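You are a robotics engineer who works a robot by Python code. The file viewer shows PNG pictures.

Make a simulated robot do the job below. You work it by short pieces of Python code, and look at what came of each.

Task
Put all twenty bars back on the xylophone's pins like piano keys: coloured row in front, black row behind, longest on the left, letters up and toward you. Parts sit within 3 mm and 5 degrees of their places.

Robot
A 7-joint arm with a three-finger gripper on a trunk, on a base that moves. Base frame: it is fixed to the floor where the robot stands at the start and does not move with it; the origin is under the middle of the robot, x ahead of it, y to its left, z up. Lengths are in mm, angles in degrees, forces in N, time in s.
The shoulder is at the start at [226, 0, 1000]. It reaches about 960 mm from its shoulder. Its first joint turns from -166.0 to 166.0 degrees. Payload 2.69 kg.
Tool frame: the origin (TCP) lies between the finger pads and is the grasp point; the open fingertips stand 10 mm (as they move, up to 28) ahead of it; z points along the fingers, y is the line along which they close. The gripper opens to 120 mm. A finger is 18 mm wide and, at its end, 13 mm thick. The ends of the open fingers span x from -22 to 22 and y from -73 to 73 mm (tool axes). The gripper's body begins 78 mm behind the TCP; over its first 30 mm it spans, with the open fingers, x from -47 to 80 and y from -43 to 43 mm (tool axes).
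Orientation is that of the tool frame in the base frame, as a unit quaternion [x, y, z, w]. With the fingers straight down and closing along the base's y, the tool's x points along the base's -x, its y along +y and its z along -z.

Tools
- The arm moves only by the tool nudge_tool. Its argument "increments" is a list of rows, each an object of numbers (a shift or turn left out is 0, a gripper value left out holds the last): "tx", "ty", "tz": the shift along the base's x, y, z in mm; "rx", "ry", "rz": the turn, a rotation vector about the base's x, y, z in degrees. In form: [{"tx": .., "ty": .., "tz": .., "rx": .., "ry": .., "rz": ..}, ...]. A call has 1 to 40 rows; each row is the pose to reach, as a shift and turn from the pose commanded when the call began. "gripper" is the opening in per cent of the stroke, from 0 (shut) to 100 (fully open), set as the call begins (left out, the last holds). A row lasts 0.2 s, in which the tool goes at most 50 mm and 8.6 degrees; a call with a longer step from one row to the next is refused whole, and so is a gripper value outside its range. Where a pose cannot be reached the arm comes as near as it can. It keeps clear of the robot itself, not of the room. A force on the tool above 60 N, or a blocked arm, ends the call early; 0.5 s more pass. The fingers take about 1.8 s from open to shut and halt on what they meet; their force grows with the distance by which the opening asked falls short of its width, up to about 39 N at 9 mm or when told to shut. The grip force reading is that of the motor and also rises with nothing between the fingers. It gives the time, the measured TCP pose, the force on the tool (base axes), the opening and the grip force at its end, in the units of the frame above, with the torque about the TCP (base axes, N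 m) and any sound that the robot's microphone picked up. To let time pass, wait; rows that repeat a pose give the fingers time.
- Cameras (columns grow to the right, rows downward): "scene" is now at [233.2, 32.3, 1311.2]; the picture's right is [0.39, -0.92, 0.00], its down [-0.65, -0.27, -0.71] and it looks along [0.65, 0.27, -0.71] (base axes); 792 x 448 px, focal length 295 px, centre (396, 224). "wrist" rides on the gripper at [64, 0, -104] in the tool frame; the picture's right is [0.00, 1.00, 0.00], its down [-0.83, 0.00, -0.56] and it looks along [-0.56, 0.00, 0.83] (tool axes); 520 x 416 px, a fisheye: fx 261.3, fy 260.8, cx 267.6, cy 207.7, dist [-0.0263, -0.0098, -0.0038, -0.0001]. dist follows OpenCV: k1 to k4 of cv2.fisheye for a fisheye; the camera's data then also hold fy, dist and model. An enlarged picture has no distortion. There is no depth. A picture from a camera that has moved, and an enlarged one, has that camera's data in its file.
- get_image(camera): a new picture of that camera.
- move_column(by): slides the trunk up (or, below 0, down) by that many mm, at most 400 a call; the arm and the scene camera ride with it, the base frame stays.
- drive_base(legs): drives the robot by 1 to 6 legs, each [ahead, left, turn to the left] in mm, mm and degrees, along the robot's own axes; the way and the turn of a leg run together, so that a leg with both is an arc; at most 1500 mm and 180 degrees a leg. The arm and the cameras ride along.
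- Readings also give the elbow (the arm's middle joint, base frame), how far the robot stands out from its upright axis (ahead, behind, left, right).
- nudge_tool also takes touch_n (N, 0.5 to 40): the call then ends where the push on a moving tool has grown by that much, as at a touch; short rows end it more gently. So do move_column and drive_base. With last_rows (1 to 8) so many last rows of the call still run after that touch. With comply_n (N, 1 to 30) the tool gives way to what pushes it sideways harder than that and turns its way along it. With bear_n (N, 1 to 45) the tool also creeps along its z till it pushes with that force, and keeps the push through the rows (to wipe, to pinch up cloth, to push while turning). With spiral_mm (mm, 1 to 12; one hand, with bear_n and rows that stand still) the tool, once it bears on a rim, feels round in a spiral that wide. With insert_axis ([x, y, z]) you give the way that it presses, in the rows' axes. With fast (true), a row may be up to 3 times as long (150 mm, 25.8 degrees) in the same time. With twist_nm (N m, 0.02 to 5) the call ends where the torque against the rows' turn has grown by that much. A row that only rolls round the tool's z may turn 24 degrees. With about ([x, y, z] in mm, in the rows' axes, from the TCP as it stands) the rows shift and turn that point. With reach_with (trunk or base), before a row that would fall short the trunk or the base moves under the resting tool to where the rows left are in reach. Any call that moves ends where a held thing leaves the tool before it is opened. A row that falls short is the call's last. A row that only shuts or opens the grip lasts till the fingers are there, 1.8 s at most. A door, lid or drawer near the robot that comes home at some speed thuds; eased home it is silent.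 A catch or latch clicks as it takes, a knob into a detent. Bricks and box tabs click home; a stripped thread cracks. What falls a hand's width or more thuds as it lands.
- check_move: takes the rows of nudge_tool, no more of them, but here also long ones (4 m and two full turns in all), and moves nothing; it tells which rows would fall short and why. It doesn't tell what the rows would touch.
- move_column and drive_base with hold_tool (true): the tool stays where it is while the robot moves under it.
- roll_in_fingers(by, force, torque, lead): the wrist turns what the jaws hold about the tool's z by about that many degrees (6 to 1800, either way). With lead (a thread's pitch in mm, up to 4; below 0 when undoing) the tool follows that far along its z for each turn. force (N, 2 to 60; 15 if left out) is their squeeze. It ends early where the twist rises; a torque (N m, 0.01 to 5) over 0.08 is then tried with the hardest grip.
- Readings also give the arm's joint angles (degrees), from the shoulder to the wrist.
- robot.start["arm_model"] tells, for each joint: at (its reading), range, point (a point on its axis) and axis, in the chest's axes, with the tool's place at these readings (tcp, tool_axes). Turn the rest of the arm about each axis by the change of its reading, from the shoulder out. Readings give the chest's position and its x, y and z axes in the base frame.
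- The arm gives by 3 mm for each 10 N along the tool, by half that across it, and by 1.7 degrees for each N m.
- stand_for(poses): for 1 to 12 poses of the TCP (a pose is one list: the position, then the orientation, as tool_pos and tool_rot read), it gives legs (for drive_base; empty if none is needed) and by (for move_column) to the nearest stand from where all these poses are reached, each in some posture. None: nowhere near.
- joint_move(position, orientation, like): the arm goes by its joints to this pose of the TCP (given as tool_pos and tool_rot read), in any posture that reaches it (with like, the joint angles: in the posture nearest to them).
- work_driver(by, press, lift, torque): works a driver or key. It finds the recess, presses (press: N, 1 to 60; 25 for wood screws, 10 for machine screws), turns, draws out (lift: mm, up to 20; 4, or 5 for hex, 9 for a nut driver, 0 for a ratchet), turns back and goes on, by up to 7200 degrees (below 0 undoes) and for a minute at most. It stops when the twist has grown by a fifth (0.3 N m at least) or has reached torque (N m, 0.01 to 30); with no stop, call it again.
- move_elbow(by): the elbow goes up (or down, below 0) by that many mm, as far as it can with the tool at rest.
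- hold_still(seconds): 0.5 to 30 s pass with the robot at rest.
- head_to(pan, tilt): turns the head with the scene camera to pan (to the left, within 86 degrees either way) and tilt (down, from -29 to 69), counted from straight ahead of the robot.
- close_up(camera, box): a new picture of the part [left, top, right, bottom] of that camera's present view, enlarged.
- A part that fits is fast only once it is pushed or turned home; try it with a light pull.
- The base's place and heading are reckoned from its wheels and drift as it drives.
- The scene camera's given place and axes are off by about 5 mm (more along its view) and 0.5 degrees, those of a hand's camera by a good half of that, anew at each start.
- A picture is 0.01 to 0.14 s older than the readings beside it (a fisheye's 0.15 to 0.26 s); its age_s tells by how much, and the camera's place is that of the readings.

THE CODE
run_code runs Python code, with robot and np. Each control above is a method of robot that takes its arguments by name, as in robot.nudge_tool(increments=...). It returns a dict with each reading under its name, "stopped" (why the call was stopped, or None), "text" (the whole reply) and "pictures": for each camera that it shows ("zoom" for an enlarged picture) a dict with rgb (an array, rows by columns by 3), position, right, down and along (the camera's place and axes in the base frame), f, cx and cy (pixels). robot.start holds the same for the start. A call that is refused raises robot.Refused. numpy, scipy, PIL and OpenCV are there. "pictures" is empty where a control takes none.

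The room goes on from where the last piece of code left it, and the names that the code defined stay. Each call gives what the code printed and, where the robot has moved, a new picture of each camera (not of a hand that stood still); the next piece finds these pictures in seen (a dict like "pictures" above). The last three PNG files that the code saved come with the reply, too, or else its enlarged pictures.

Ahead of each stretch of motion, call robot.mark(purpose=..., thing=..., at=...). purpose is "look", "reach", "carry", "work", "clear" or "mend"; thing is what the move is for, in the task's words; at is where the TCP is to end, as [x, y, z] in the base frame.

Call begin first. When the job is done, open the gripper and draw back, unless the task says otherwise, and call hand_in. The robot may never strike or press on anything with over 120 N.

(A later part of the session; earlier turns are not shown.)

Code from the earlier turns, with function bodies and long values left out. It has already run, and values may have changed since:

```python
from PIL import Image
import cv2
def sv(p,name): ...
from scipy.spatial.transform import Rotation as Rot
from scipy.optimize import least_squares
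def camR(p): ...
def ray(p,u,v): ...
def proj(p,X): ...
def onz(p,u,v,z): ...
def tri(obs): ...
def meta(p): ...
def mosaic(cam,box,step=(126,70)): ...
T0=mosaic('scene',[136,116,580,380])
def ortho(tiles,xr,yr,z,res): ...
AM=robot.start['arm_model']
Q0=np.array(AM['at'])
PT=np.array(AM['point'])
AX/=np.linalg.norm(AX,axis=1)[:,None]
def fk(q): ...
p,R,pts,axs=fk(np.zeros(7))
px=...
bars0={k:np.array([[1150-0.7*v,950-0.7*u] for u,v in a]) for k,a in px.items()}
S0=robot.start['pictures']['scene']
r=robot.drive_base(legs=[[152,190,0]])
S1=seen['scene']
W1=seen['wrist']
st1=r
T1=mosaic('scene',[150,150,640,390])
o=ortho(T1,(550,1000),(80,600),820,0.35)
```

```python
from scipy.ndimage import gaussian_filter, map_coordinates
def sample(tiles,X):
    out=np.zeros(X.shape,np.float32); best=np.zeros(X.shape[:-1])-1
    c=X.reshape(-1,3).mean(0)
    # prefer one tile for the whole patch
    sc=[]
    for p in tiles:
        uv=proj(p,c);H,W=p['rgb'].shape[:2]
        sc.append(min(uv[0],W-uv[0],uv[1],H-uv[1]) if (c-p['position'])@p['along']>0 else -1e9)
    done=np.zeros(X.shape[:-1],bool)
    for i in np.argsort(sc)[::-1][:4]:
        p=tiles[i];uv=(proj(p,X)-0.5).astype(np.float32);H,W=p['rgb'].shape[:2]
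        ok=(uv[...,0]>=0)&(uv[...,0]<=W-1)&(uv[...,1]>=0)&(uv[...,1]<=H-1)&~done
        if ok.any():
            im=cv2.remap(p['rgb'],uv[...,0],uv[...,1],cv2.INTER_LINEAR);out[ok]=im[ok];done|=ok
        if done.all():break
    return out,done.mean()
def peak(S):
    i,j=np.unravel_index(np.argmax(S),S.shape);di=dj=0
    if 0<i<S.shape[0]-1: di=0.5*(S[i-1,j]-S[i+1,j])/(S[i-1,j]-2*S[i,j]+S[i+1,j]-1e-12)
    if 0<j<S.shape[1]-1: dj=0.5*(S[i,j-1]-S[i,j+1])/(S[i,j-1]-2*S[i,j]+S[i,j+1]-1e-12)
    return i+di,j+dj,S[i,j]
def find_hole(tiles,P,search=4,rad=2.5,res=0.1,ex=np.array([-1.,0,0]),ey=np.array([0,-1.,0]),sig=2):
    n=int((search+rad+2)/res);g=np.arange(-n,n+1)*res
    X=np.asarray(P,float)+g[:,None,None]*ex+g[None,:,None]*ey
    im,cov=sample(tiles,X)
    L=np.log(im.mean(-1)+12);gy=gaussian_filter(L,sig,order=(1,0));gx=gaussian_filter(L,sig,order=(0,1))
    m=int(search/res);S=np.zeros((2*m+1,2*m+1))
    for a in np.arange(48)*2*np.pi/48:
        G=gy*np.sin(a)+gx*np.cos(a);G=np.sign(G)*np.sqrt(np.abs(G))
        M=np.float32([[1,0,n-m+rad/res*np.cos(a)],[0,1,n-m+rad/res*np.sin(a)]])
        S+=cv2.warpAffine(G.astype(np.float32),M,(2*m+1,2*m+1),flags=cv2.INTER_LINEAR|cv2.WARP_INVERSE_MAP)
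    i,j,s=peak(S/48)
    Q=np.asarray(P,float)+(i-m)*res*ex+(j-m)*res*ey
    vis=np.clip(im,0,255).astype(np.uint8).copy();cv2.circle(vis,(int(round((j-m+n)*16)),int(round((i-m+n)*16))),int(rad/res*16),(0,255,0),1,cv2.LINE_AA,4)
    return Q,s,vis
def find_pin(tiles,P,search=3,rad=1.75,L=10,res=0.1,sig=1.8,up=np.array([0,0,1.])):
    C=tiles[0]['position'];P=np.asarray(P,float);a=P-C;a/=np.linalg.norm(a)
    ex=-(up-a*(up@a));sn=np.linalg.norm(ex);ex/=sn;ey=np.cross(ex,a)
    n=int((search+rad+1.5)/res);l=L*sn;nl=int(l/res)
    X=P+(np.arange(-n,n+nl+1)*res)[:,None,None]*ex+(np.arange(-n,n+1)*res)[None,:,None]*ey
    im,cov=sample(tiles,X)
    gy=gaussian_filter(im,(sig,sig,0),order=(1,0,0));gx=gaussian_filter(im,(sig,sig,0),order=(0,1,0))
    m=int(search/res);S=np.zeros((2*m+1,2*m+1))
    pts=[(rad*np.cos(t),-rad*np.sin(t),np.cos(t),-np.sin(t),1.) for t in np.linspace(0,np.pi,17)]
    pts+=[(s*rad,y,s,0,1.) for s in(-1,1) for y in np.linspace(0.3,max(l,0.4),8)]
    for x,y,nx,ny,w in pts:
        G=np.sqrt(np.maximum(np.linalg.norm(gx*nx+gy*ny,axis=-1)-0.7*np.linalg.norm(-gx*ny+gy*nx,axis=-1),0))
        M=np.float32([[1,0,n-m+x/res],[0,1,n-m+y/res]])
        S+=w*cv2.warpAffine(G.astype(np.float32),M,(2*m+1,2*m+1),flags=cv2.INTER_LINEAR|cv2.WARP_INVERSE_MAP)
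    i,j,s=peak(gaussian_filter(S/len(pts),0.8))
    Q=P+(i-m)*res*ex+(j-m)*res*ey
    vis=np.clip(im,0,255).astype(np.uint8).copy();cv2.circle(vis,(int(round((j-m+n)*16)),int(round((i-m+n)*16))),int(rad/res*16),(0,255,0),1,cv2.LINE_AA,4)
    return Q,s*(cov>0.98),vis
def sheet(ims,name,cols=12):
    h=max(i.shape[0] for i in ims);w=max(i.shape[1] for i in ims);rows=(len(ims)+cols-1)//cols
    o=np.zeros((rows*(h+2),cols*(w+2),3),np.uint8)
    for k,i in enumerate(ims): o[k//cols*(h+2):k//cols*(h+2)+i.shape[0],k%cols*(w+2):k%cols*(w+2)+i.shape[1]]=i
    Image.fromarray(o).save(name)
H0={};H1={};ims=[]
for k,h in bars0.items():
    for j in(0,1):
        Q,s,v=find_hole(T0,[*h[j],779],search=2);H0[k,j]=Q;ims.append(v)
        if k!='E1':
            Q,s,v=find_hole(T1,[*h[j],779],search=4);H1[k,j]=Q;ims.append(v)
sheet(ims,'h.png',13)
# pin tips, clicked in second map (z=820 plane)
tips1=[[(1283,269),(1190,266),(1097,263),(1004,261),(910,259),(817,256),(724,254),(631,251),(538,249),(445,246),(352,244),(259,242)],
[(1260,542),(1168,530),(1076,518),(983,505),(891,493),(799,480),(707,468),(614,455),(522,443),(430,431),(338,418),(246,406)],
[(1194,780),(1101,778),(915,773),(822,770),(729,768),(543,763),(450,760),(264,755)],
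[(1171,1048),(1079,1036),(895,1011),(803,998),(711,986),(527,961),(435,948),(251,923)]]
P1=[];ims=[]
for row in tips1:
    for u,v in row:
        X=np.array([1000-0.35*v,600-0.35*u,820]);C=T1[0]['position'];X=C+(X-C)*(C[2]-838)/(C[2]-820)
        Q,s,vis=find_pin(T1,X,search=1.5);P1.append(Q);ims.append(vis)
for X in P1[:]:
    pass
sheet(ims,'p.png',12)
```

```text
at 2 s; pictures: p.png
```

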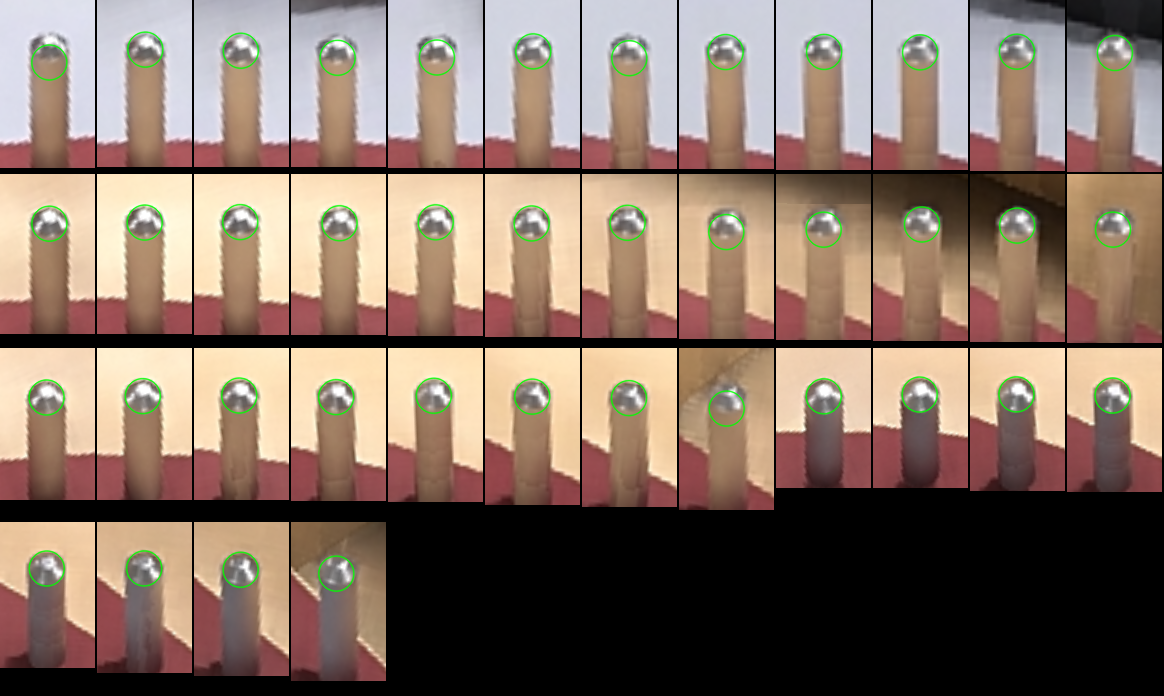

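View /workdir/runs/start0/h.png

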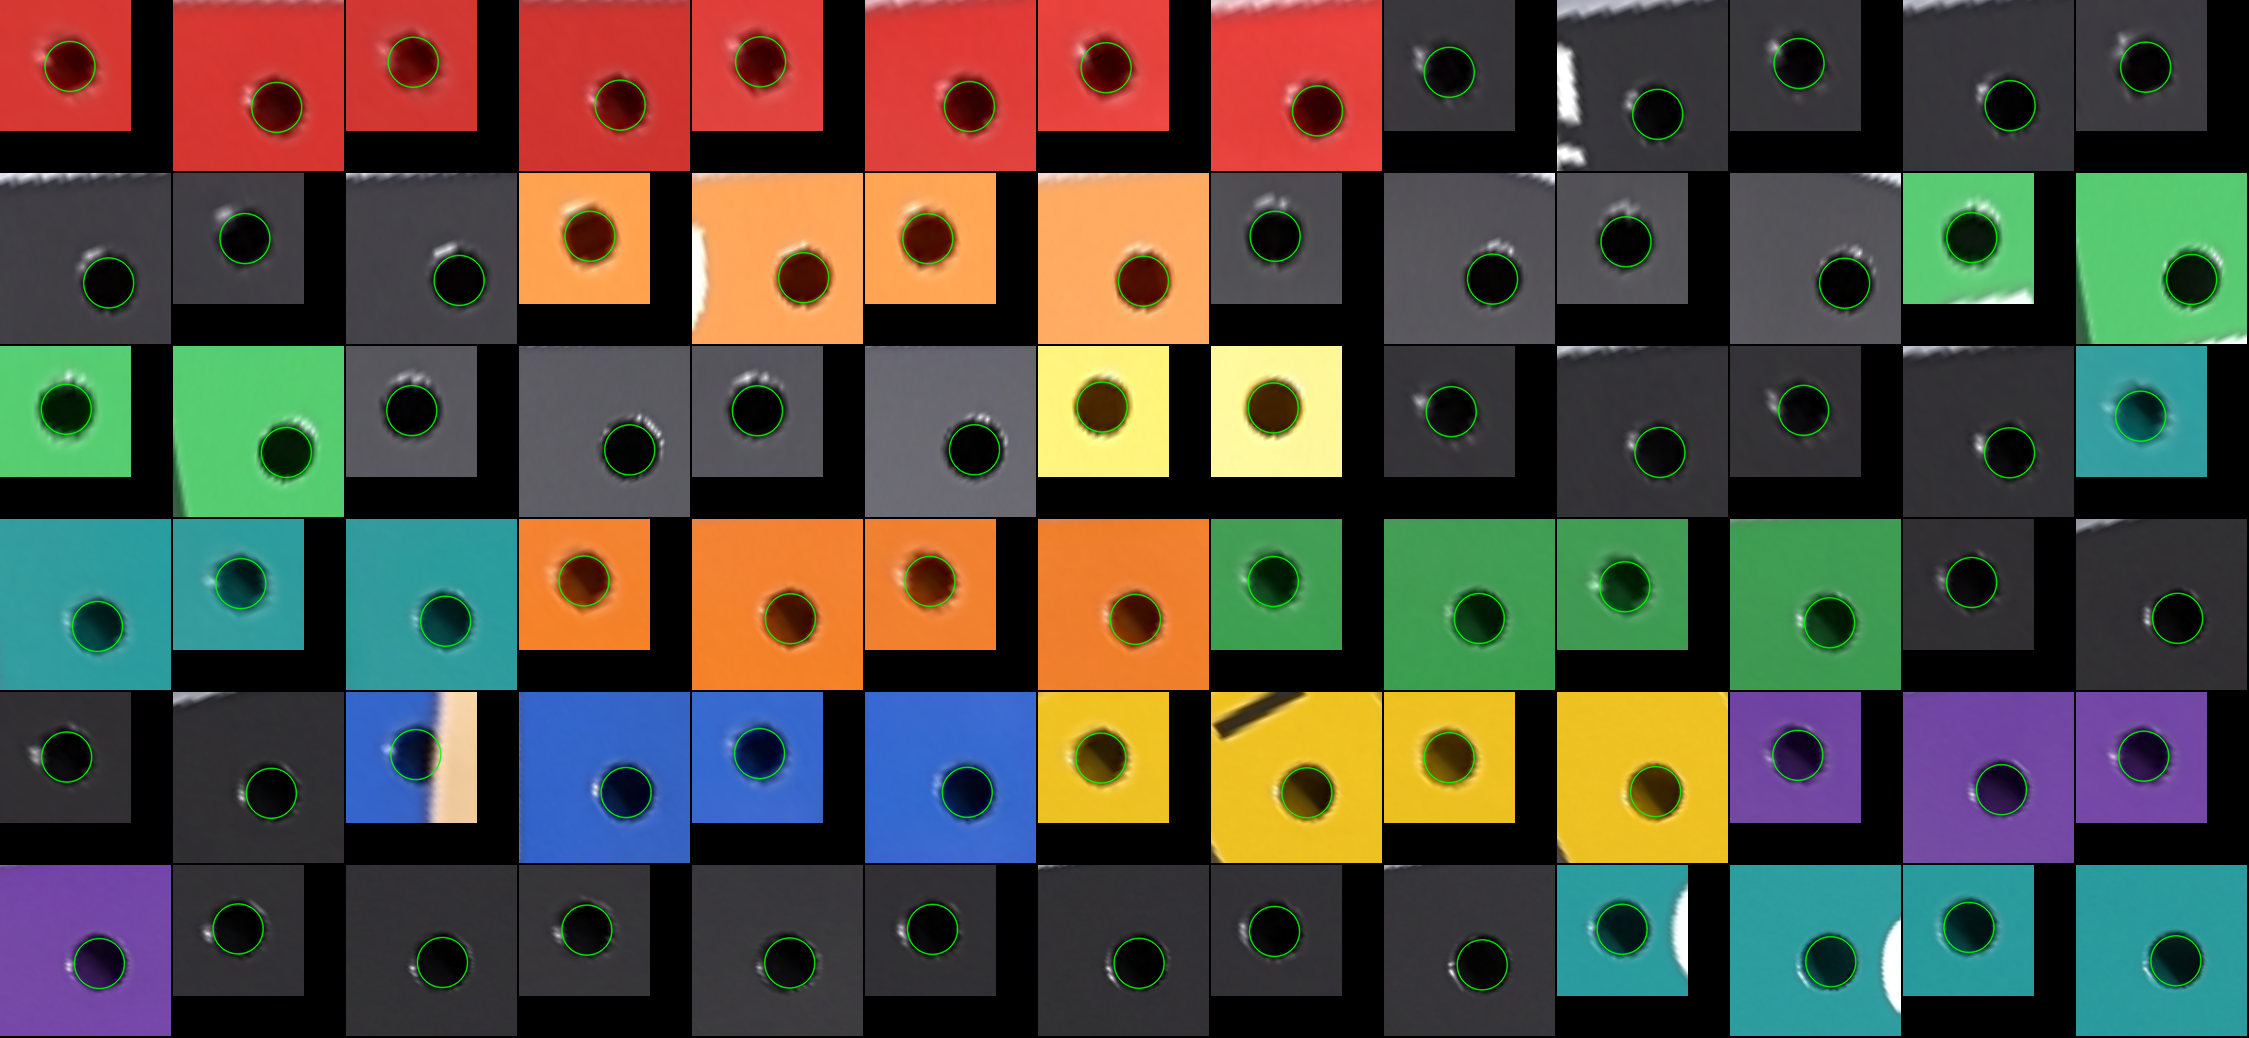

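```python
tips0=[[(1271,263),(1178,260),(1085,258),(992,256),(899,254),(806,251),(714,248),(621,246),(529,244),(436,242),(344,239),(251,236)],
[(1247,537),(1156,525),(1063,512),(971,500),(880,487),(788,475),(696,462),(605,450),(513,438),(421,426),(330,413),(239,401)],
[(1182,775),(1089,772),(904,767),(811,765),(719,762),(534,757),(442,755),(257,749)],
[(1160,1042),(1068,1030),(884,1005),(792,992),(701,980),(518,955),(427,942),(244,917)]]
P0=[];P1=[]
for TT,tp,zz,PP in((T0,tips0,822,P0),(T1,tips1,820,P1)):
    for row in tp:
        for u,v in row:
            X=np.array([1000-0.35*v,600-0.35*u,zz]);C=TT[0]['position'];X=C+(X-C)*(C[2]-838)/(C[2]-zz)
            Q,s,vis=find_pin(TT,X,search=0.8,rad=2.0);PP.append(Q)
def camdir(p,X):  # unit direction in camera axes
    d=(np.asarray(X)-p['position'])@camR(p).T;return d/np.linalg.norm(d,axis=-1,keepdims=True)
def ortn(R):
    U,_,V=np.linalg.svd(R);return U@V
HK=list(H0.keys())
dH0=np.array([camdir(S0,H0[k]) for k in HK]);m1=np.array([k in H1 for k in HK]);dH1=np.array([camdir(S1,H1[k]) for k in HK if k in H1])
dP0=camdir(S0,np.array(P0));dP1=camdir(S1,np.array(P1))
def lat(C,R,X,d):
    c=(X-C)@R.T;return np.cross(c,d).ravel()
def unpack(x):
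    R0=Rot.from_rotvec(x[0:3]).as_matrix()@ortn(camR(S0));R1=Rot.from_rotvec(x[0:3]+x[3:6]).as_matrix()@ortn(camR(S1))
    C0=S0['position']+x[6:9];C1=S1['position']
    H=np.c_[x[11:91].reshape(40,2),np.full(40,x[9])];P=np.c_[x[91:171].reshape(40,2),np.full(40,x[10])]
    return R0,R1,C0,C1,H,P
def res(x):
    R0,R1,C0,C1,H,P=unpack(x)
    return np.r_[lat(C0,R0,H,dH0)/.1,lat(C1,R1,H[m1],dH1)/.1,lat(C0,R0,P,dP0)/.2,lat(C1,R1,P,dP1)/.2,x[0:3]/.009,x[3:6]/.003,x[6:9]/[2,2,.5]]
x0=np.r_[np.zeros(9),779,838,np.array([H0[k][:2] for k in HK]).ravel(),np.array(P1)[:,:2].ravel()]
s=least_squares(res,x0,loss='soft_l1',x_scale='jac');x=s.x
print(np.degrees(x[:6]),x[6:11],np.sqrt(np.mean(s.fun**2)))
R0_,R1_,C0_,C1_,H_,P_=unpack(x)
order=['C1','C#1','D1','D#1','E1','F1','F#1','G1','G#1','A1','A#1','B1','C2','C#2','D2','D#2','E2','F2','F#2','G2']
bars={k:np.array([H_[HK.index((k,0))],H_[HK.index((k,1))]]) for k in order}
col=[k for k in order if '#' not in k];blk=[k for k in order if '#' in k]
pidx={k:(i,12+i) for i,k in enumerate(col)};pidx.update({k:(24+i,32+i) for i,k in enumerate(blk)})
for k in order:
    a,b=P_[list(pidx[k])];d=a-b;h=bars[k];e=h[0]-h[1]
    print(k,'slot',(a+b)/2,'%.2f %.2f'%(np.linalg.norm(d),np.degrees(np.arctan2(d[1],d[0]))),' bar',h.mean(0),'%.2f %.1f'%(np.linalg.norm(e),np.degrees(np.arctan2(e[1],e[0]))))
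```

```text
[ 0.19  0.25 -0.29 -0.02 -0.05 -0.06] [  0.31   0.25  -0.02 784.01 830.78] 0.2446833316590564
C1 slot [841.63 158.33 830.78] 92.87 -4.91  bar [1021.03  577.95  784.01] 92.90 95.6
C#1 slot [669.45 189.03 830.78] 91.19 -4.90  bar [1015.37   39.73  784.01] 91.19 71.4
D1 slot [844.41 189.9  830.78] 89.58 -4.89  bar [793.27 701.42 784.01] 89.55 -86.3
D#1 slot [672.13 220.61 830.78] 87.81 -4.90  bar [916.66 669.27 784.01] 87.82 -83.7
E1 slot [847.12 221.46 830.78] 86.25 -4.91  bar [762.13 -75.18 784.01] 86.07 -5.6
F1 slot [849.78 253.04 830.78] 82.81 -4.95  bar [749.6  712.56 784.01] 82.75 -86.6
F#1 slot [677.57 283.74 830.78] 81.05 -4.93  bar [509.83 712.5  784.01] 81.09 -87.2
G1 slot [852.51 284.57 830.78] 79.28 -4.92  bar [794.11 814.75 784.01] 79.31 5.3
G#1 slot [680.31 315.33 830.78] 77.69 -4.92  bar [544.28 467.61 784.01] 77.71 97.9
A1 slot [855.22 316.15 830.78] 75.92 -4.94  bar [797.74 585.88 784.01] 75.92 179.9
A#1 slot [682.99 346.88 830.78] 74.27 -4.95  bar [693.67 702.94 784.01] 74.29 -76.7
B1 slot [858.05 347.78 830.78] 72.57 -4.92  bar [573.86 759.79 784.01] 72.62 96.3
C2 slot [860.69 379.33 830.78] 69.20 -4.91  bar [980.09 773.14 784.01] 69.26 -90.1
C#2 slot [688.36 409.99 830.78] 67.49 -4.97  bar [1020.08  336.54  784.01] 67.48 93.2
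D2 slot [863.28 410.83 830.78] 65.99 -4.80  bar [976.61 222.01 784.01] 65.75 94.7
D#2 slot [691.12 441.59 830.78] 64.11 -4.93  bar [893.86  22.   784.01] 64.06 -88.6
E2 slot [866.07 442.41 830.78] 62.56 -4.86  bar [599.77 611.74 784.01] 62.38 28.7
F2 slot [868.81 474.02 830.78] 59.25 -4.78  bar [1001.01  -72.72  784.01] 58.96 -170.4
F#2 slot [696.44 504.82 830.78] 57.64 -5.13  bar [974.95 548.49 784.01] 57.24 97.3
G2 slot [871.49 505.68 830.78] 55.89 -5.03  bar [500.83 449.32 784.01] 55.72 -91.7
at 2 s; pictures: none, as the robot has not moved
```

```python
import time
sc=1.0098
Cs=S1['position']
bars={k:Cs+(h-Cs)*sc for k,h in bars.items()};Pw=Cs+(P_-Cs)*sc
SP={k:0.552*(170-i*68/19) for i,k in enumerate(order)}
yy={k:32.*i for i,k in enumerate(col)};yy.update({k:yy[k.replace('#','')]+16 for k in blk})
PM=np.zeros((40,3))
for k in order:
    x0=-176. if '#' in k else 0
    PM[pidx[k][0]]=[x0+SP[k]/2,yy[k],0];PM[pidx[k][1]]=[x0-SP[k]/2,yy[k],0]
def Rz(a): return Rot.from_euler('z',a,degrees=True).as_matrix()
def pinsW(F): return PM@Rz(F[3]).T+F[:3]
s=least_squares(lambda F:(pinsW(F)-Pw).ravel(),[846,158,826,-5],loss='soft_l1',f_scale=0.2);FR=s.x
print(FR,np.abs(s.fun).max(),np.std(s.fun));print(((Pw-pinsW(FR))@Rz(FR[3]))[:,:2].T)
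def wtile(X,half=(60,48),W=None):
    uv=proj(W,X);l=np.clip(uv[0]-half[0],0,520-2*half[0]);t=np.clip(uv[1]-half[1],0,416-2*half[1])
    return robot.close_up(camera='wrist',box=[float(l),float(t),float(l+2*half[0]),float(t+2*half[1])])['pictures']['zoom']
t0=time.time()
TW1=[wtile(bars[k].mean(0),W=W1) for k in('E1','D#2','F2','D2')]+[wtile(pinsW(FR)[i],W=W1) for i in(32,34,37)]
print(time.time()-t0,[ (t['f'],t['rgb'].shape) for t in TW1])
sheet([t['rgb'] for t in TW1],'w.png',4)
```

```text
[846.15 157.68 826.08  -4.91] 0.6867286196149962 0.17374920689423
[[-0.07  0.31  0.6  -0.19  0.01  0.29  0.69 -0.1   0.14  0.46 -0.2   0.04 -0.01 -0.26 -0.56  0.14 -0.04 -0.31 -0.49  0.16 -0.32 -0.48  0.23 -0.09  0.18  0.42
  -0.01  0.29  0.51 -0.01  0.31 -0.11 -0.04 -0.34  0.13 -0.12 -0.41  0.   -0.22 -0.03]
 [ 0.02  0.04  0.01 -0.02 -0.05 -0.04  0.03  0.01 -0.01 -0.03  0.05 -0.    0.02  0.01  0.01  0.03 -0.03 -0.01  0.04  0.   -0.13 -0.09 -0.09  0.12  0.03  0.03
  -0.    0.02 -0.02 -0.07 -0.02 -0.04  0.01  0.01  0.02  0.03  0.03 -0.01 -0.    0.18]]
12.090311527252197 [(1065.1, (520, 520, 3)), (1027.8, (520, 520, 3)), (964.3, (520, 520, 3)), (745.0, (520, 520, 3)), (508.4, (520, 520, 3)), (412.3, (520, 520, 3)), (443.0, (520, 520, 3))]
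at 2 s; pictures: none, as the robot has not moved
```

```python
SP={k:0.552*(170-68*yy[k]/352) for k in order}
for k in order:
    x0=-176. if '#' in k else 0
    PM[pidx[k][0]]=[x0+SP[k]/2,yy[k],0];PM[pidx[k][1]]=[x0-SP[k]/2,yy[k],0]
s=least_squares(lambda F:(pinsW(F)-Pw).ravel(),[846,158,826,-5],loss='soft_l1',f_scale=0.2);FR=s.x
print(FR,np.abs(s.fun).max(),np.std(s.fun))
print({k:round(np.linalg.norm(bars[k][0]-bars[k][1])-SP[k],2) for k in order}, bars['E1'])
def fixcam(p,R,C):
    q=dict(p);q['right'],q['down'],q['along']=R;q['position']=C;return q
T1c=[fixcam(t,R1_,Cs) for t in T1]
# vertical-plane patches: through a pin row, and through a bar's side
def vpatch(tiles,P,ey,w=30,z0=755,z1=835,res=0.1):
    zs=np.arange(z1,z0,-res);g=np.arange(-w,w,res);ey=np.asarray(ey,float)
    X=np.array([P[0],P[1],0])+zs[:,None,None]*np.array([0,0,1.])+g[None,:,None]*ey
    im=sample(tiles,X)[0].astype(np.uint8)
    for z in range(int(z0),int(z1),5):
        v=int((z1-z)/res);cv2.line(im,(0,v),(25,v),(0,255,0),1);cv2.putText(im,str(z),(28,v+4),0,0.45,(0,255,0),1)
    return im
PW=pinsW(FR);ey=Rz(FR[3])@[0,-1,0]
a=vpatch(T1c,PW[2],ey,w=20)
h=bars['D#2'];d=(h[0]-h[1])/np.linalg.norm(h[0]-h[1]);n=np.array([d[1],-d[0],0])
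b=vpatch(T1c,h.mean(0)+n*11,d,w=20)
c=vpatch(T1c,FR[:3]+Rz(FR[3])@[-228,-20,0],ey,w=25)
X=h.mean(0)+np.arange(-40,40,.1)[:,None,None]*n+np.arange(-70,70,.2)[None,:,None]*d
sheet([a,b,c,sample(T1c,X)[0].astype(np.uint8)],'v.png',4)
sheet([t['rgb'] for t in TW1],'w.png',4)
```

```text
[846.17 157.68 826.08  -4.91] 0.19823102853524688 0.048323684036618526
{'C1': np.float64(-0.03), 'C#1': np.float64(-0.05), 'D1': np.float64(-0.0), 'D#1': np.float64(-0.05), 'E1': np.float64(-0.1), 'F1': np.float64(-0.04), 'F#1': np.float64(-0.01), 'G1': np.float64(-0.11), 'G#1': np.float64(-0.01), 'A1': np.float64(-0.12), 'A#1': np.float64(-0.05), 'B1': np.float64(-0.03), 'C2': np.float64(-0.02), 'C#2': np.float64(-0.1), 'D2': np.float64(-0.15), 'D#2': np.float64(-0.14), 'E2': np.float64(-0.14), 'F2': np.float64(-0.18), 'F#2': np.float64(-0.2), 'G2': np.float64(-0.04)} [[809.07 -82.33 778.84]
 [722.57 -73.86 778.84]]
at 2 s; pictures: none, as the robot has not moved
```

View /workdir/runs/start0/v.png

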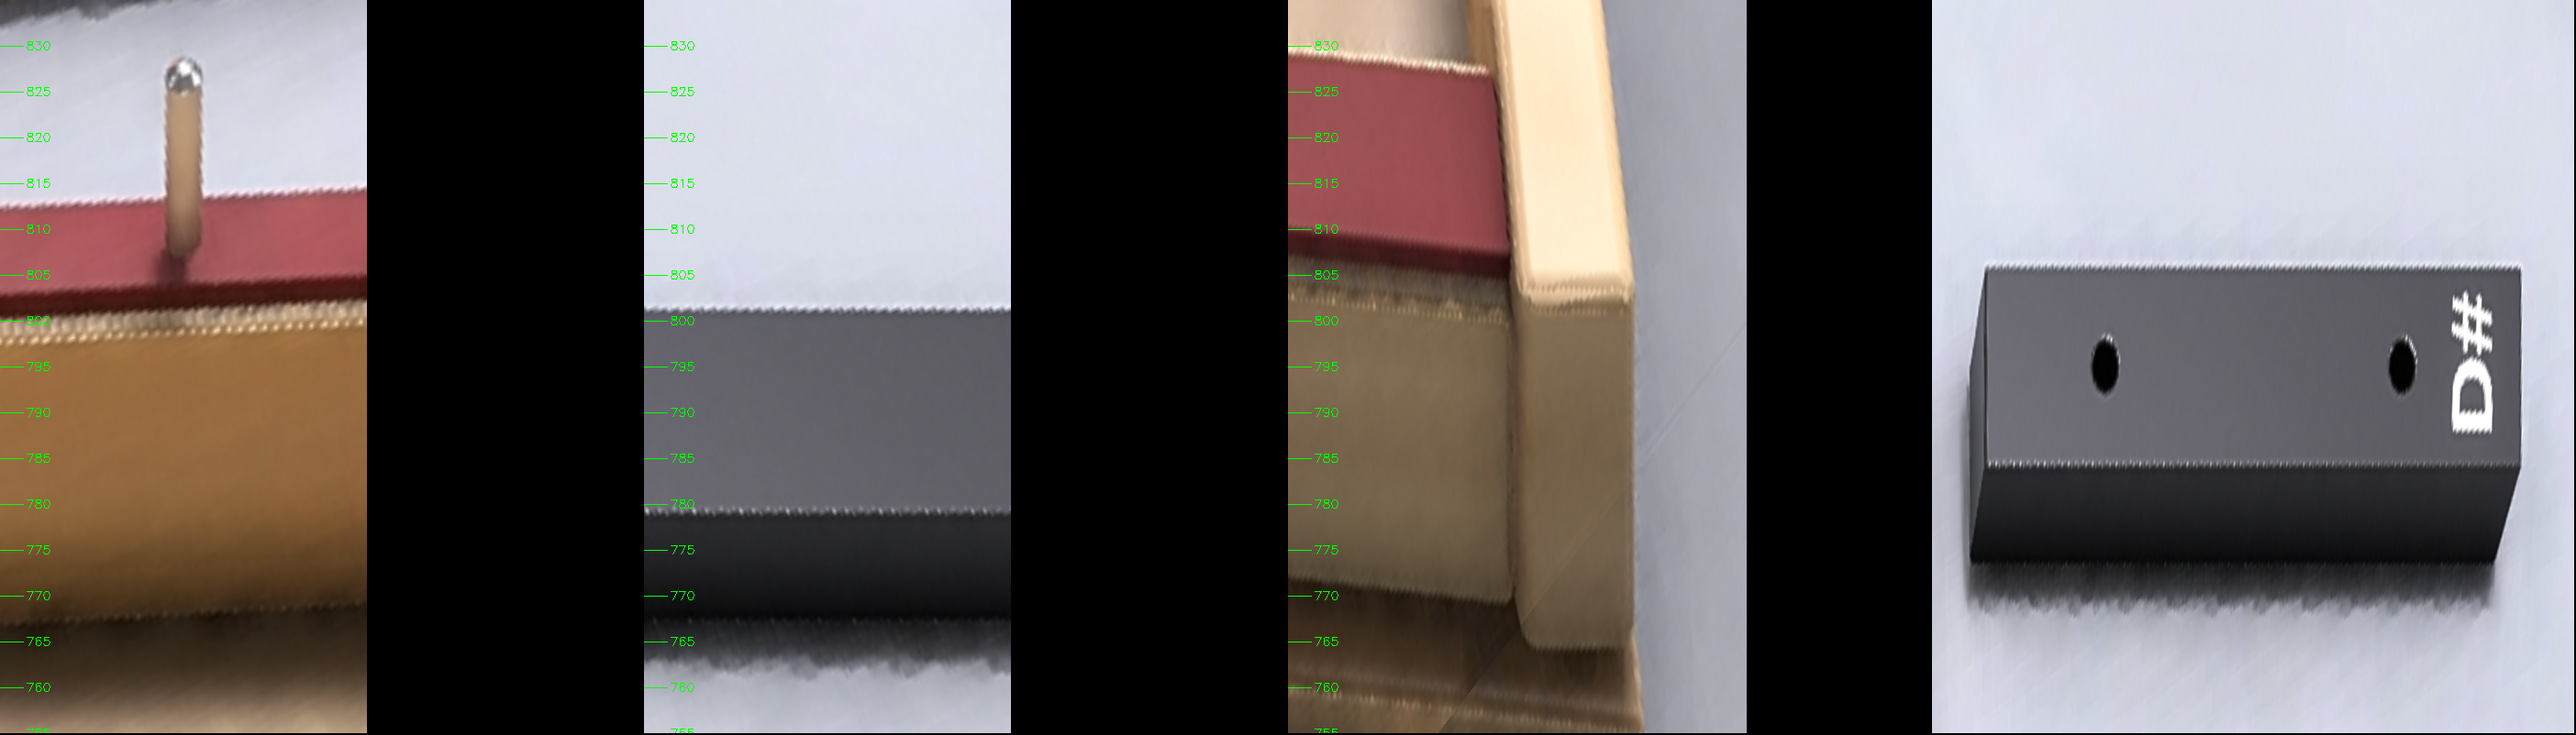

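View /workdir/runs/start0/w.png

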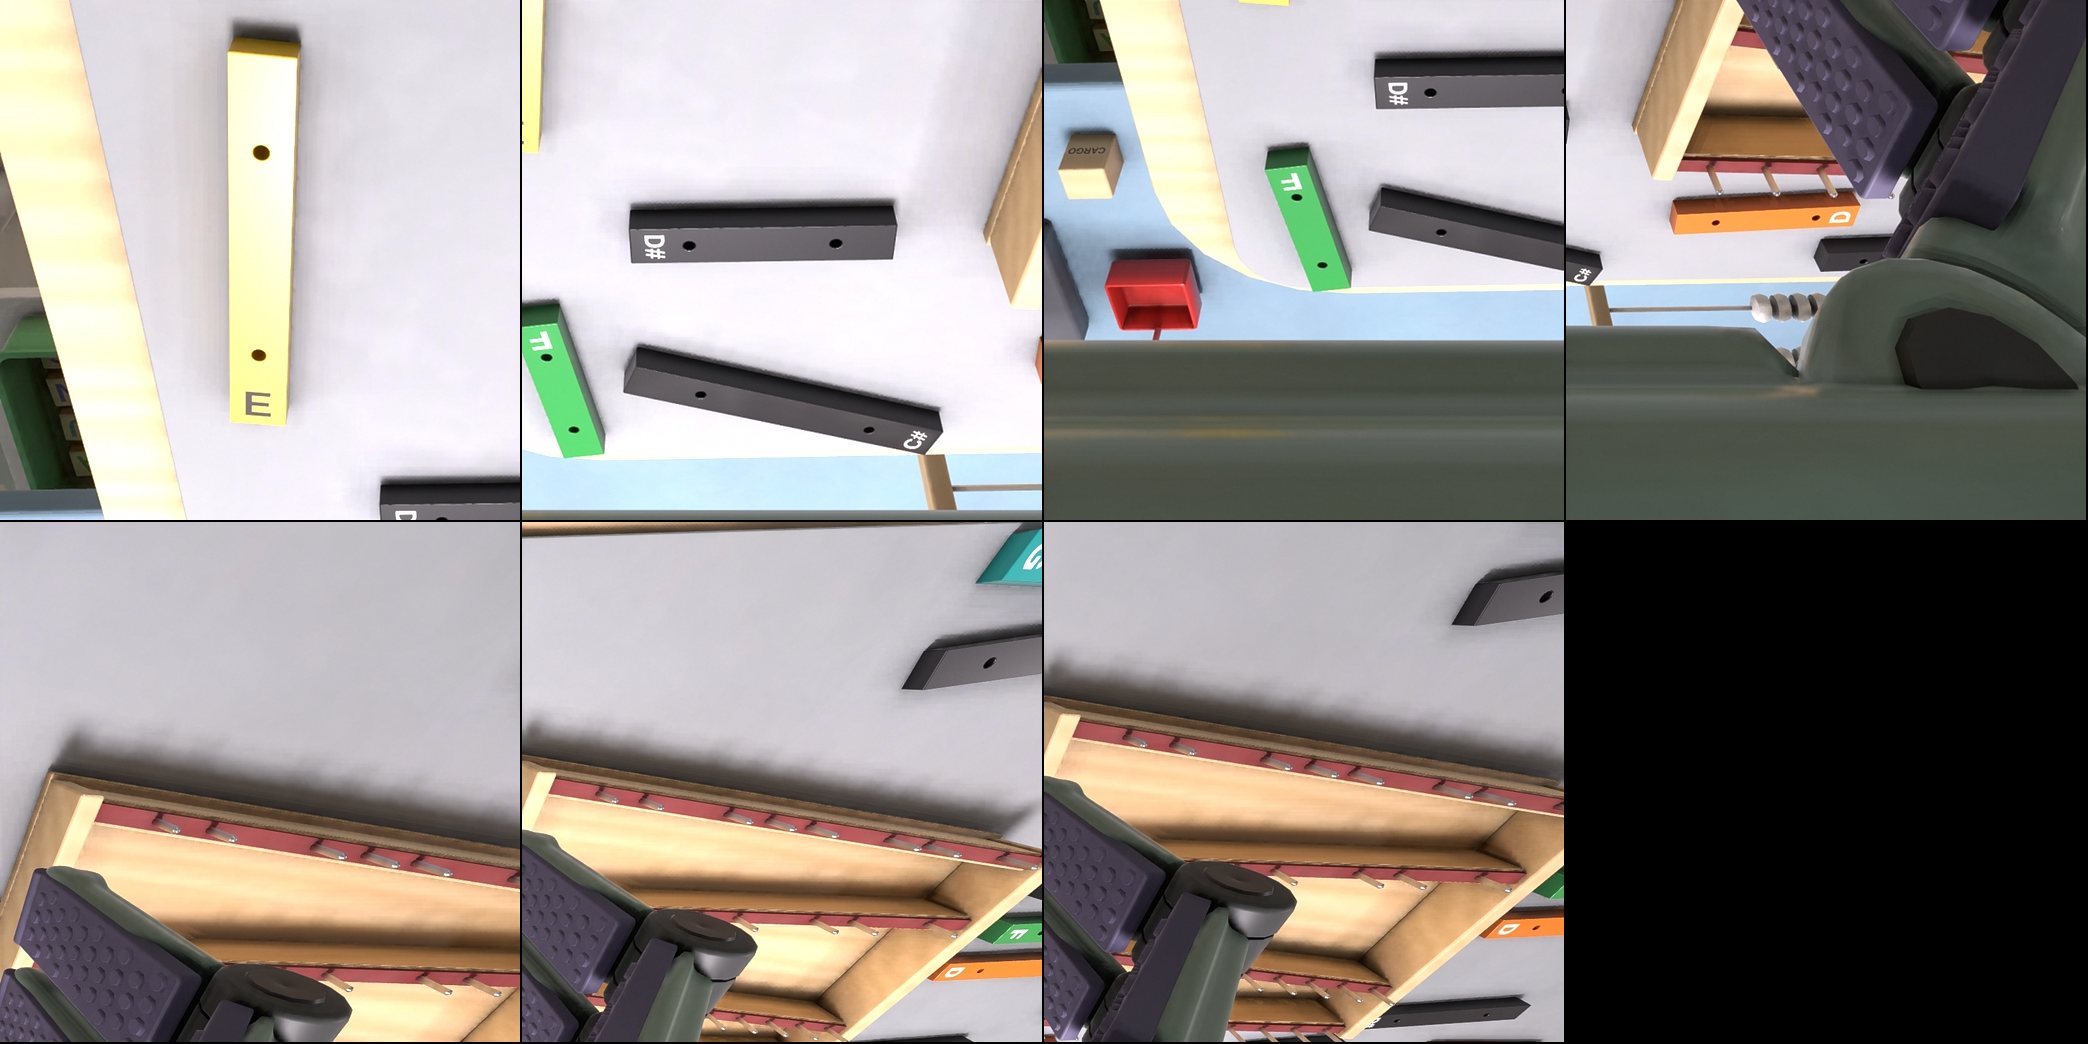

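```python
RD=np.diag([-1.,1,-1])
cur=st1; LOG=[]
def tpose(r=None):
    r=r or cur;return np.array(r['tool_pos'],float),Rot.from_quat(r['tool_rot']).as_matrix()
def yaw_of(R): return np.degrees(np.arctan2(-R[1,0],-R[0,0]))
def wrap(a): return (a+180)%360-180
def plan(way,dyaw=0.,vmax=42.,wmax=8.,acc=16.,tilt=np.zeros(3),yspan=(0,1),rc=35.):
    # way: list of shifts from the start (corners are rounded); returns rows
    W=[np.zeros(3)]+[np.asarray(w,float) for w in way];pts=[W[0]]
    for i in range(1,len(W)-1):
        a,b,c=W[i-1],W[i],W[i+1];la=np.linalg.norm(b-a);lc=np.linalg.norm(c-b)
        if la<1e-6 or lc<1e-6: continue
        ra=min(rc,la*(0.7 if i==1 else 0.5));rb=min(rc*1.5,lc*(0.7 if i==len(W)-2 else 0.5))
        p0=b+(a-b)/la*ra;p2=b+(c-b)/lc*rb
        for t in np.linspace(0,1,15): pts.append((1-t)**2*p0+2*t*(1-t)*b+t*t*p2)
    pts.append(W[-1]);pts=np.array(pts);s=np.r_[0,np.cumsum(np.linalg.norm(np.diff(pts,axis=0),axis=1))];Lt=max(s[-1],1e-6)
    ss=np.linspace(0,Lt,600);P=np.stack([np.interp(ss,s,pts[:,i]) for i in range(3)],1)
    f=np.clip((ss/Lt-yspan[0])/(yspan[1]-yspan[0]),0,1);f=0.5*f+0.5*f*f*(3-2*f);Y=f*dyaw
    ds=Lt/599;v=np.minimum(vmax,wmax/np.maximum(np.abs(np.gradient(Y,ds)),1e-9))
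    T=np.gradient(P,ds,axis=0);kap=np.linalg.norm(np.gradient(T,ds,axis=0),axis=1);v=np.minimum(v,np.sqrt(1.3*acc/np.maximum(gaussian_filter(kap,4),1e-9)))
    v[0]=v[-1]=min(acc*0.3,v[0],v[-1])
    for i in range(1,600): v[i]=min(v[i],np.sqrt(v[i-1]**2+2*acc*ds))
    for i in range(598,-1,-1): v[i]=min(v[i],np.sqrt(v[i+1]**2+2*acc*ds))
    t=np.r_[0,np.cumsum(2*ds/(v[1:]+v[:-1]))];n=max(1,int(np.ceil(t[-1])))
    rows=[]
    for tt in np.linspace(0,t[-1],n+1)[1:]:
        p=[np.interp(tt,t,P[:,i]) for i in range(3)];y=np.interp(tt,t,Y)
        rv=(Rot.from_euler('z',y,degrees=True)*Rot.from_rotvec(np.radians(tilt)*tt/t[-1])).as_rotvec(degrees=True)
        rows.append(dict(tx=float(p[0]),ty=float(p[1]),tz=float(p[2]),rx=float(rv[0]),ry=float(rv[1]),rz=float(rv[2])))
    return rows
def tilt_fix(R):
    z=R[:,2];return np.degrees(np.cross(z,[0,0,-1.]))
def brief(r):
    p,R=tpose(r);print('t %.1f'%r['time'],p,'yaw %.2f'%yaw_of(R),'tilt',-tilt_fix(R)[:2],'F',r['contact_force'],'M',r['moment'],'w',r['gripper_width'],r['grip_force'],'q',r['joint angles'],'elb',r['elbow'],'STOP '+str(r['stopped']) if r['stopped'] else '')
def go(rows,**kw):
    global cur
    cur=robot.nudge_tool(increments=rows,**kw);brief(cur)
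    LOG.append((rows[-1],{k:v for k,v in cur.items() if k!='pictures'},{k:meta(v) for k,v in cur['pictures'].items()}))
    return cur
def bar_pose(k):
    h=bars[k];d=h[0]-h[1];return h.mean(0),np.degrees(np.arctan2(d[1],d[0]))
c,a=bar_pose('E1');p,R=tpose();tgt=np.array([c[0],c[1],838.])
rows=plan([tgt-p+[-15,5,45],tgt-p],wrap(a-yaw_of(R)),tilt=tilt_fix(R))
print(len(rows),robot.check_move(increments=rows)['text'])
robot.mark(purpose='reach',thing='long yellow E bar',at=tgt.tolist())
go(rows,gripper=30);print(cur['text'],list(cur['pictures']))
```

```text
8 every row is in reach
t 4.3 [767.6 -78.5 837.3] yaw -5.39 tilt [-0. -0.] F [-0.9, 0.1, -0.6] M [-0.03, 0.0, -0.02] w 35.4 0.0 q [89.4, 99.3, -85.6, 108.2, 100.2, -91.3, 24.5] elb [418.4, -166.4, 1060.3] 
time: 4.3
tool_pos: [767.6, -78.5, 837.3]
tool_rot: [0.047, 0.999, 0.0, 0.0]
contact_force: [-0.9, 0.1, -0.6]
moment: [-0.03, 0.0, -0.02]
gripper_width: 35.4
grip_force: 0.0
joint angles: [89.4, 99.3, -85.6, 108.2, 100.2, -91.3, 24.5]
elbow: [418.4, -166.4, 1060.3]
joints allow a turn about the tool's z of: [150.0, -190.0]
trunk travel left (down, up): [-577.0, 36.0]
robot x, y, heading: [153.7, 191.4, -0.2]
stands out: [664.0, 306.0, 306.0, 421.0]
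chest position: [277.6, 191.9, 998.6]
chest axes: [[1.0, -0.0027, 0.0001], [0.0027, 1.0, 0.0], [-0.0001, 0.0, 1.0]]
head pan, tilt: [22.7, 45.1] []
at 4 s; pictures: scene, wrist
```

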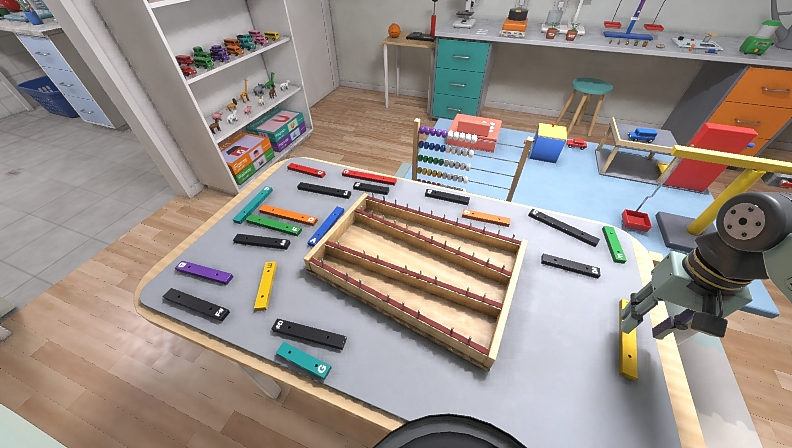

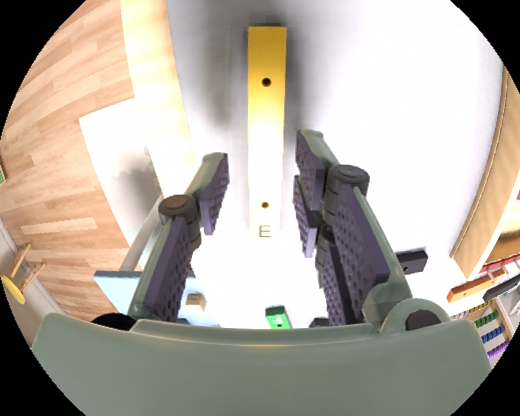

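```python
W2=seen['wrist'];S2=seen['scene'];st2=cur
print(meta(W2),meta(S2))
TW2=[wtile(bars['E1'][1],W=W2),robot.close_up(camera='wrist',box=[187,115,347,275])['pictures']['zoom'],wtile(bars['D#2'][1],W=W2),wtile(PW[0],half=(50,50),W=W2)]
Z2=robot.close_up(camera='scene',box=[590,275,722,349.67])['pictures']['zoom']
sheet([t['rgb'] for t in TW2],'w.png',2);sv(Z2,'z.png')
```

```text
{'position': array([703.6, -73.1, 941.6]), 'right': array([ 0.09,  1.  , -0.  ]), 'down': array([ 0.83, -0.07,  0.56]), 'along': array([ 0.55, -0.05, -0.83]), 'f': 261.3, 'cx': 267.6, 'cy': 207.7, 'fy': 260.8, 'dist': array([-0.03, -0.01, -0.  , -0.  ]), 'model': 'fisheye', 'age_s': 0.195} {'position': array([ 385.2,  223.5, 1309.3]), 'right': array([ 0.38, -0.92,  0.  ]), 'down': array([-0.65, -0.27, -0.71]), 'along': array([ 0.65,  0.27, -0.71]), 'f': 295.3, 'cx': 396.0, 'cy': 224.0, 'age_s': 0.035}
at 4 s; pictures: w.png, z.png
```

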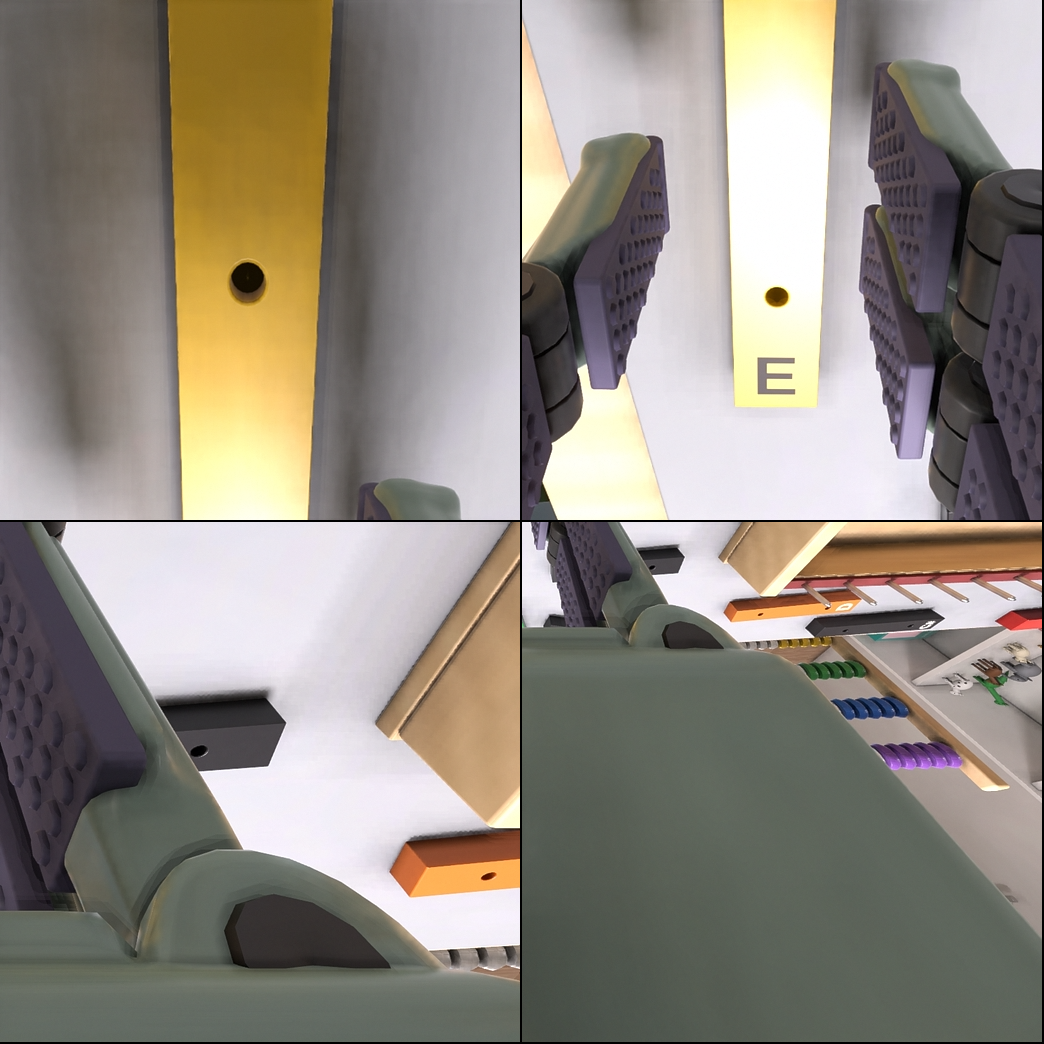

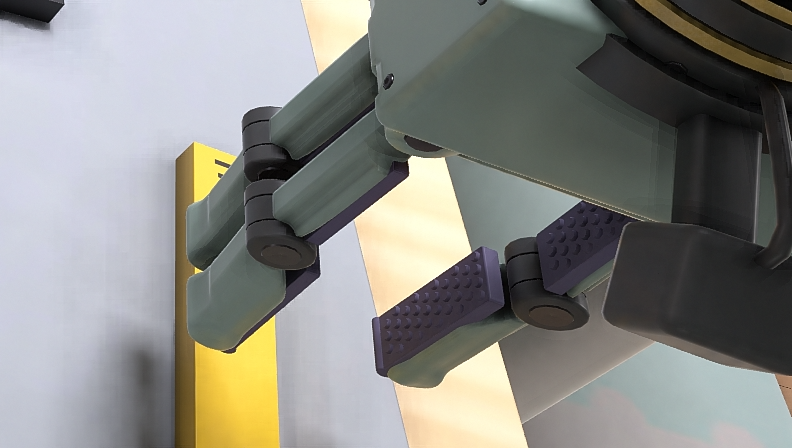

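```python
def corr(p,he):  # he: rotvec (rad) and shift (mm), both in camera axes
    R=ortn(camR(p));return fixcam(p,Rot.from_rotvec(he[:3]).as_matrix()@R,p['position']+he[3:6]@R)
OBS=[] # (camera meta, world point, direction in camera axes, weight)
ims=[]
def addhole(TT,k,j,search=6):
    Q,s,v=find_hole(TT,bars[k][j],search=search,rad=2.6);ims.append(v);OBS.append((meta(TT[0]),bars[k][j].copy(),camdir(TT[0],Q)));print(k,j,Q-bars[k][j],round(s,2))
for k,j in [('E1',0),('E1',1),('D#2',0),('D#2',1),('F2',0),('F2',1),('C#1',0),('C#1',1),('D2',0),('D2',1),('G#1',1)]: addhole(TW1,k,j,8)
for k,j in [('E1',0),('E1',1),('D#2',1),('D2',1)]: addhole(TW2,k,j,8)
sheet(ims,'h.png',8)
def res(he):
    return np.concatenate([np.cross((X-corr(p,he)['position'])@camR(corr(p,he)).T,d) for p,X,d in OBS]+[he[3:]/30])
s=least_squares(res,np.zeros(6),loss='soft_l1',f_scale=.3);HE=s.x;print(np.degrees(HE[:3]),HE[3:],np.linalg.norm(s.fun[:-3].reshape(-1,3),axis=1))
dRs=R1_@ortn(camR(S1)).T;HS=np.r_[Rot.from_matrix(dRs).as_rotvec(),0,0,0]
p,R=tpose()
for a,b in(((374,319),(146,229)),((379,374),(140,139))):
    X,e=tri([(corr(Z2,HS),*a),(corr(TW2[1],HE),*b)]);print(X,e,(X-p)@R)
print((corr(W2,HE)['position']-p)@R,(W2['position']-p)@R)
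```

```text
E1 0 [ 1.  -4.9  0. ] 0.4
E1 1 [-0.16 -4.28  0.  ] 0.42
D#2 0 [ 2.51 -4.44  0.  ] 0.45
D#2 1 [ 2.5  -3.68  0.  ] 0.44
F2 0 [ 3.33 -5.91  0.  ] 0.39
F2 1 [ 4.17 -6.14  0.  ] 0.36
C#1 0 [ 4.3  -4.17  0.  ] 0.36
C#1 1 [ 4.06 -4.98  0.  ] 0.38
D2 0 [ 3.21 -2.68  0.  ] 0.29
D2 1 [ 3.2  -3.12  0.  ] 0.29
G#1 1 [0.56 0.13 0.  ] 0.37
E1 0 [ 0.8  -2.17  0.  ] 0.36
E1 1 [-1.99 -1.49  0.  ] 0.39
D#2 1 [3.65 0.97 0.  ] 0.45
D2 1 [5.66 3.2  0.  ] 0.22
[ 0.06 -0.47  0.12] [ 0.48 -1.    5.21] [0.17 0.06 0.03 0.07 0.19 0.14 0.14 0.14 0.12 0.15 0.57 0.09 0.19 0.33 0.65]
[772.16 -99.2  809.84] [0.16512821306863282, 0.16512821306860334] [ -6.48 -20.18  27.46]
[754.72 -97.78 809.11] [0.6297059102004067, 0.6297059102005087] [ 11.02 -20.4   28.19]
[ 62.16  -0.14 -99.41] [  64.22   -0.63 -104.3 ]
at 4 s; pictures: none, as the robot has not moved
```

```python
t=corr(TW2[1],HE)
for uv in[(140,139),(146,229),(354,66),(348,147),(344,208),(339,278)]:
    X=onz(t,*uv,809.5);print(X,(X-p)@R)
hh=np.array([find_hole([corr(x,HE) for x in TW2],bars['E1'][j],rad=2.6)[0] for j in(0,1)]);print((hh-p)@R,(bars['E1']-p)@R)
a=robot.close_up(camera='wrist',box=[190,140,250,200])['pictures']['zoom'];b=robot.close_up(camera='wrist',box=[280,120,340,180])['pictures']['zoom']
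sheet([a['rgb'],b['rgb']],'w.png',2)
```

```text
[755.1  -97.34 809.5 ] [ 10.68 -19.94  27.8 ]
[772.5  -99.21 809.5 ] [ -6.83 -20.15  27.8 ]
[745.62 -60.47 809.5 ] [23.58 15.88 27.8 ]
[759.58 -61.75 809.5 ] [ 9.56 15.93 27.8 ]
[771.29 -62.72 809.5 ] [-2.19 16.06 27.8 ]
[786.2  -64.04 809.5 ] [-17.16  16.14  27.8 ]
[[-41.81   0.07  58.46]
 [ 45.21   0.21  58.46]] [[-41.65   0.08  58.46]
 [ 45.26   0.39  58.46]]
at 4 s; pictures: w.png
```

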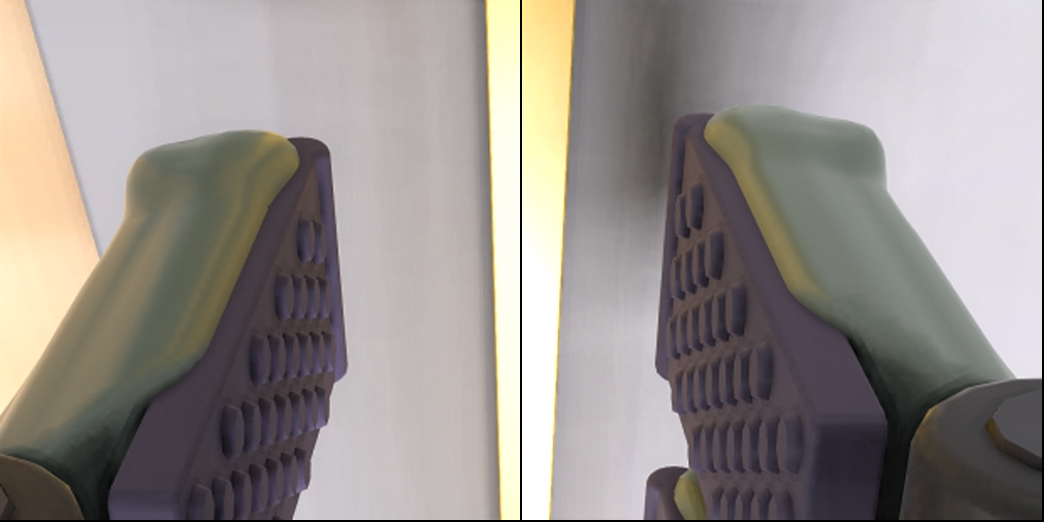

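```python
sh=-(R@np.array([2.7,-2.0,0]));print(sh)
bars={k:h+sh for k,h in bars.items()};FR[:3]+=sh;PW=pinsW(FR)
HE[3:]+=ortn(camR(W2))@sh;HS[3:]=ortn(camR(S1))@sh
OBS=[(m,X+sh,d) for m,X,d in OBS]
ZB=bars['E1'][0,2];TIP=27.8
c,a=bar_pose('E1');p,R=tpose();tgt=np.array([c[0],c[1],ZB-8.5+TIP])
rows=plan([tgt-p],wrap(a-yaw_of(R)),acc=10,yspan=(0,.6));print(rows)
robot.mark(purpose='reach',thing='long yellow E bar',at=tgt.tolist())
go(rows)
go([{}],gripper=13.5)
```

```text
[ 2.88  1.74 -0.  ]
[{'tx': 0.1730173691022287, 'ty': 0.3371321181393509, 'tz': -6.170158697838039, 'rx': 0.0, 'ry': 0.0, 'rz': -0.044191374497709275}, {'tx': 0.5490438853962012, 'ty': 1.0698366816901042, 'tz': -19.580045185928814, 'rx': 0.0, 'ry': 0.0, 'rz': -0.17943506526226569}, {'tx': 0.9250704016901745, 'ty': 1.8025412452408598, 'tz': -32.98993167401962, 'rx': 0.0, 'ry': 0.0, 'rz': -0.20398978619169839}, {'tx': 1.0980877707924037, 'ty': 2.1396733633802114, 'tz': -39.16009037185768, 'rx': 0.0, 'ry': 0.0, 'rz': -0.20398978619169839}]
t 5.6 [767.3 -74.8 799.5] yaw -5.96 tilt [-0. -0.] F [-0.4, 0.1, 0.8] M [0.01, -0.03, 0.01] w 35.4 0.0 q [89.2, 96.3, -89.5, 109.5, 96.0, -88.3, 26.0] elb [417.8, -167.2, 1040.1] 
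t 6.6 [767.3 -74.8 799.5] yaw -5.96 tilt [-0. -0.] F [-0.8, -0.1, 0.0] M [-0.05, -0.01, 0.0] w 22.0 22.4 q [89.2, 96.3, -89.5, 109.5, 96.0, -88.3, 26.0] elb [417.8, -167.2, 1040.1]
at 7 s; pictures: scene, wrist
```

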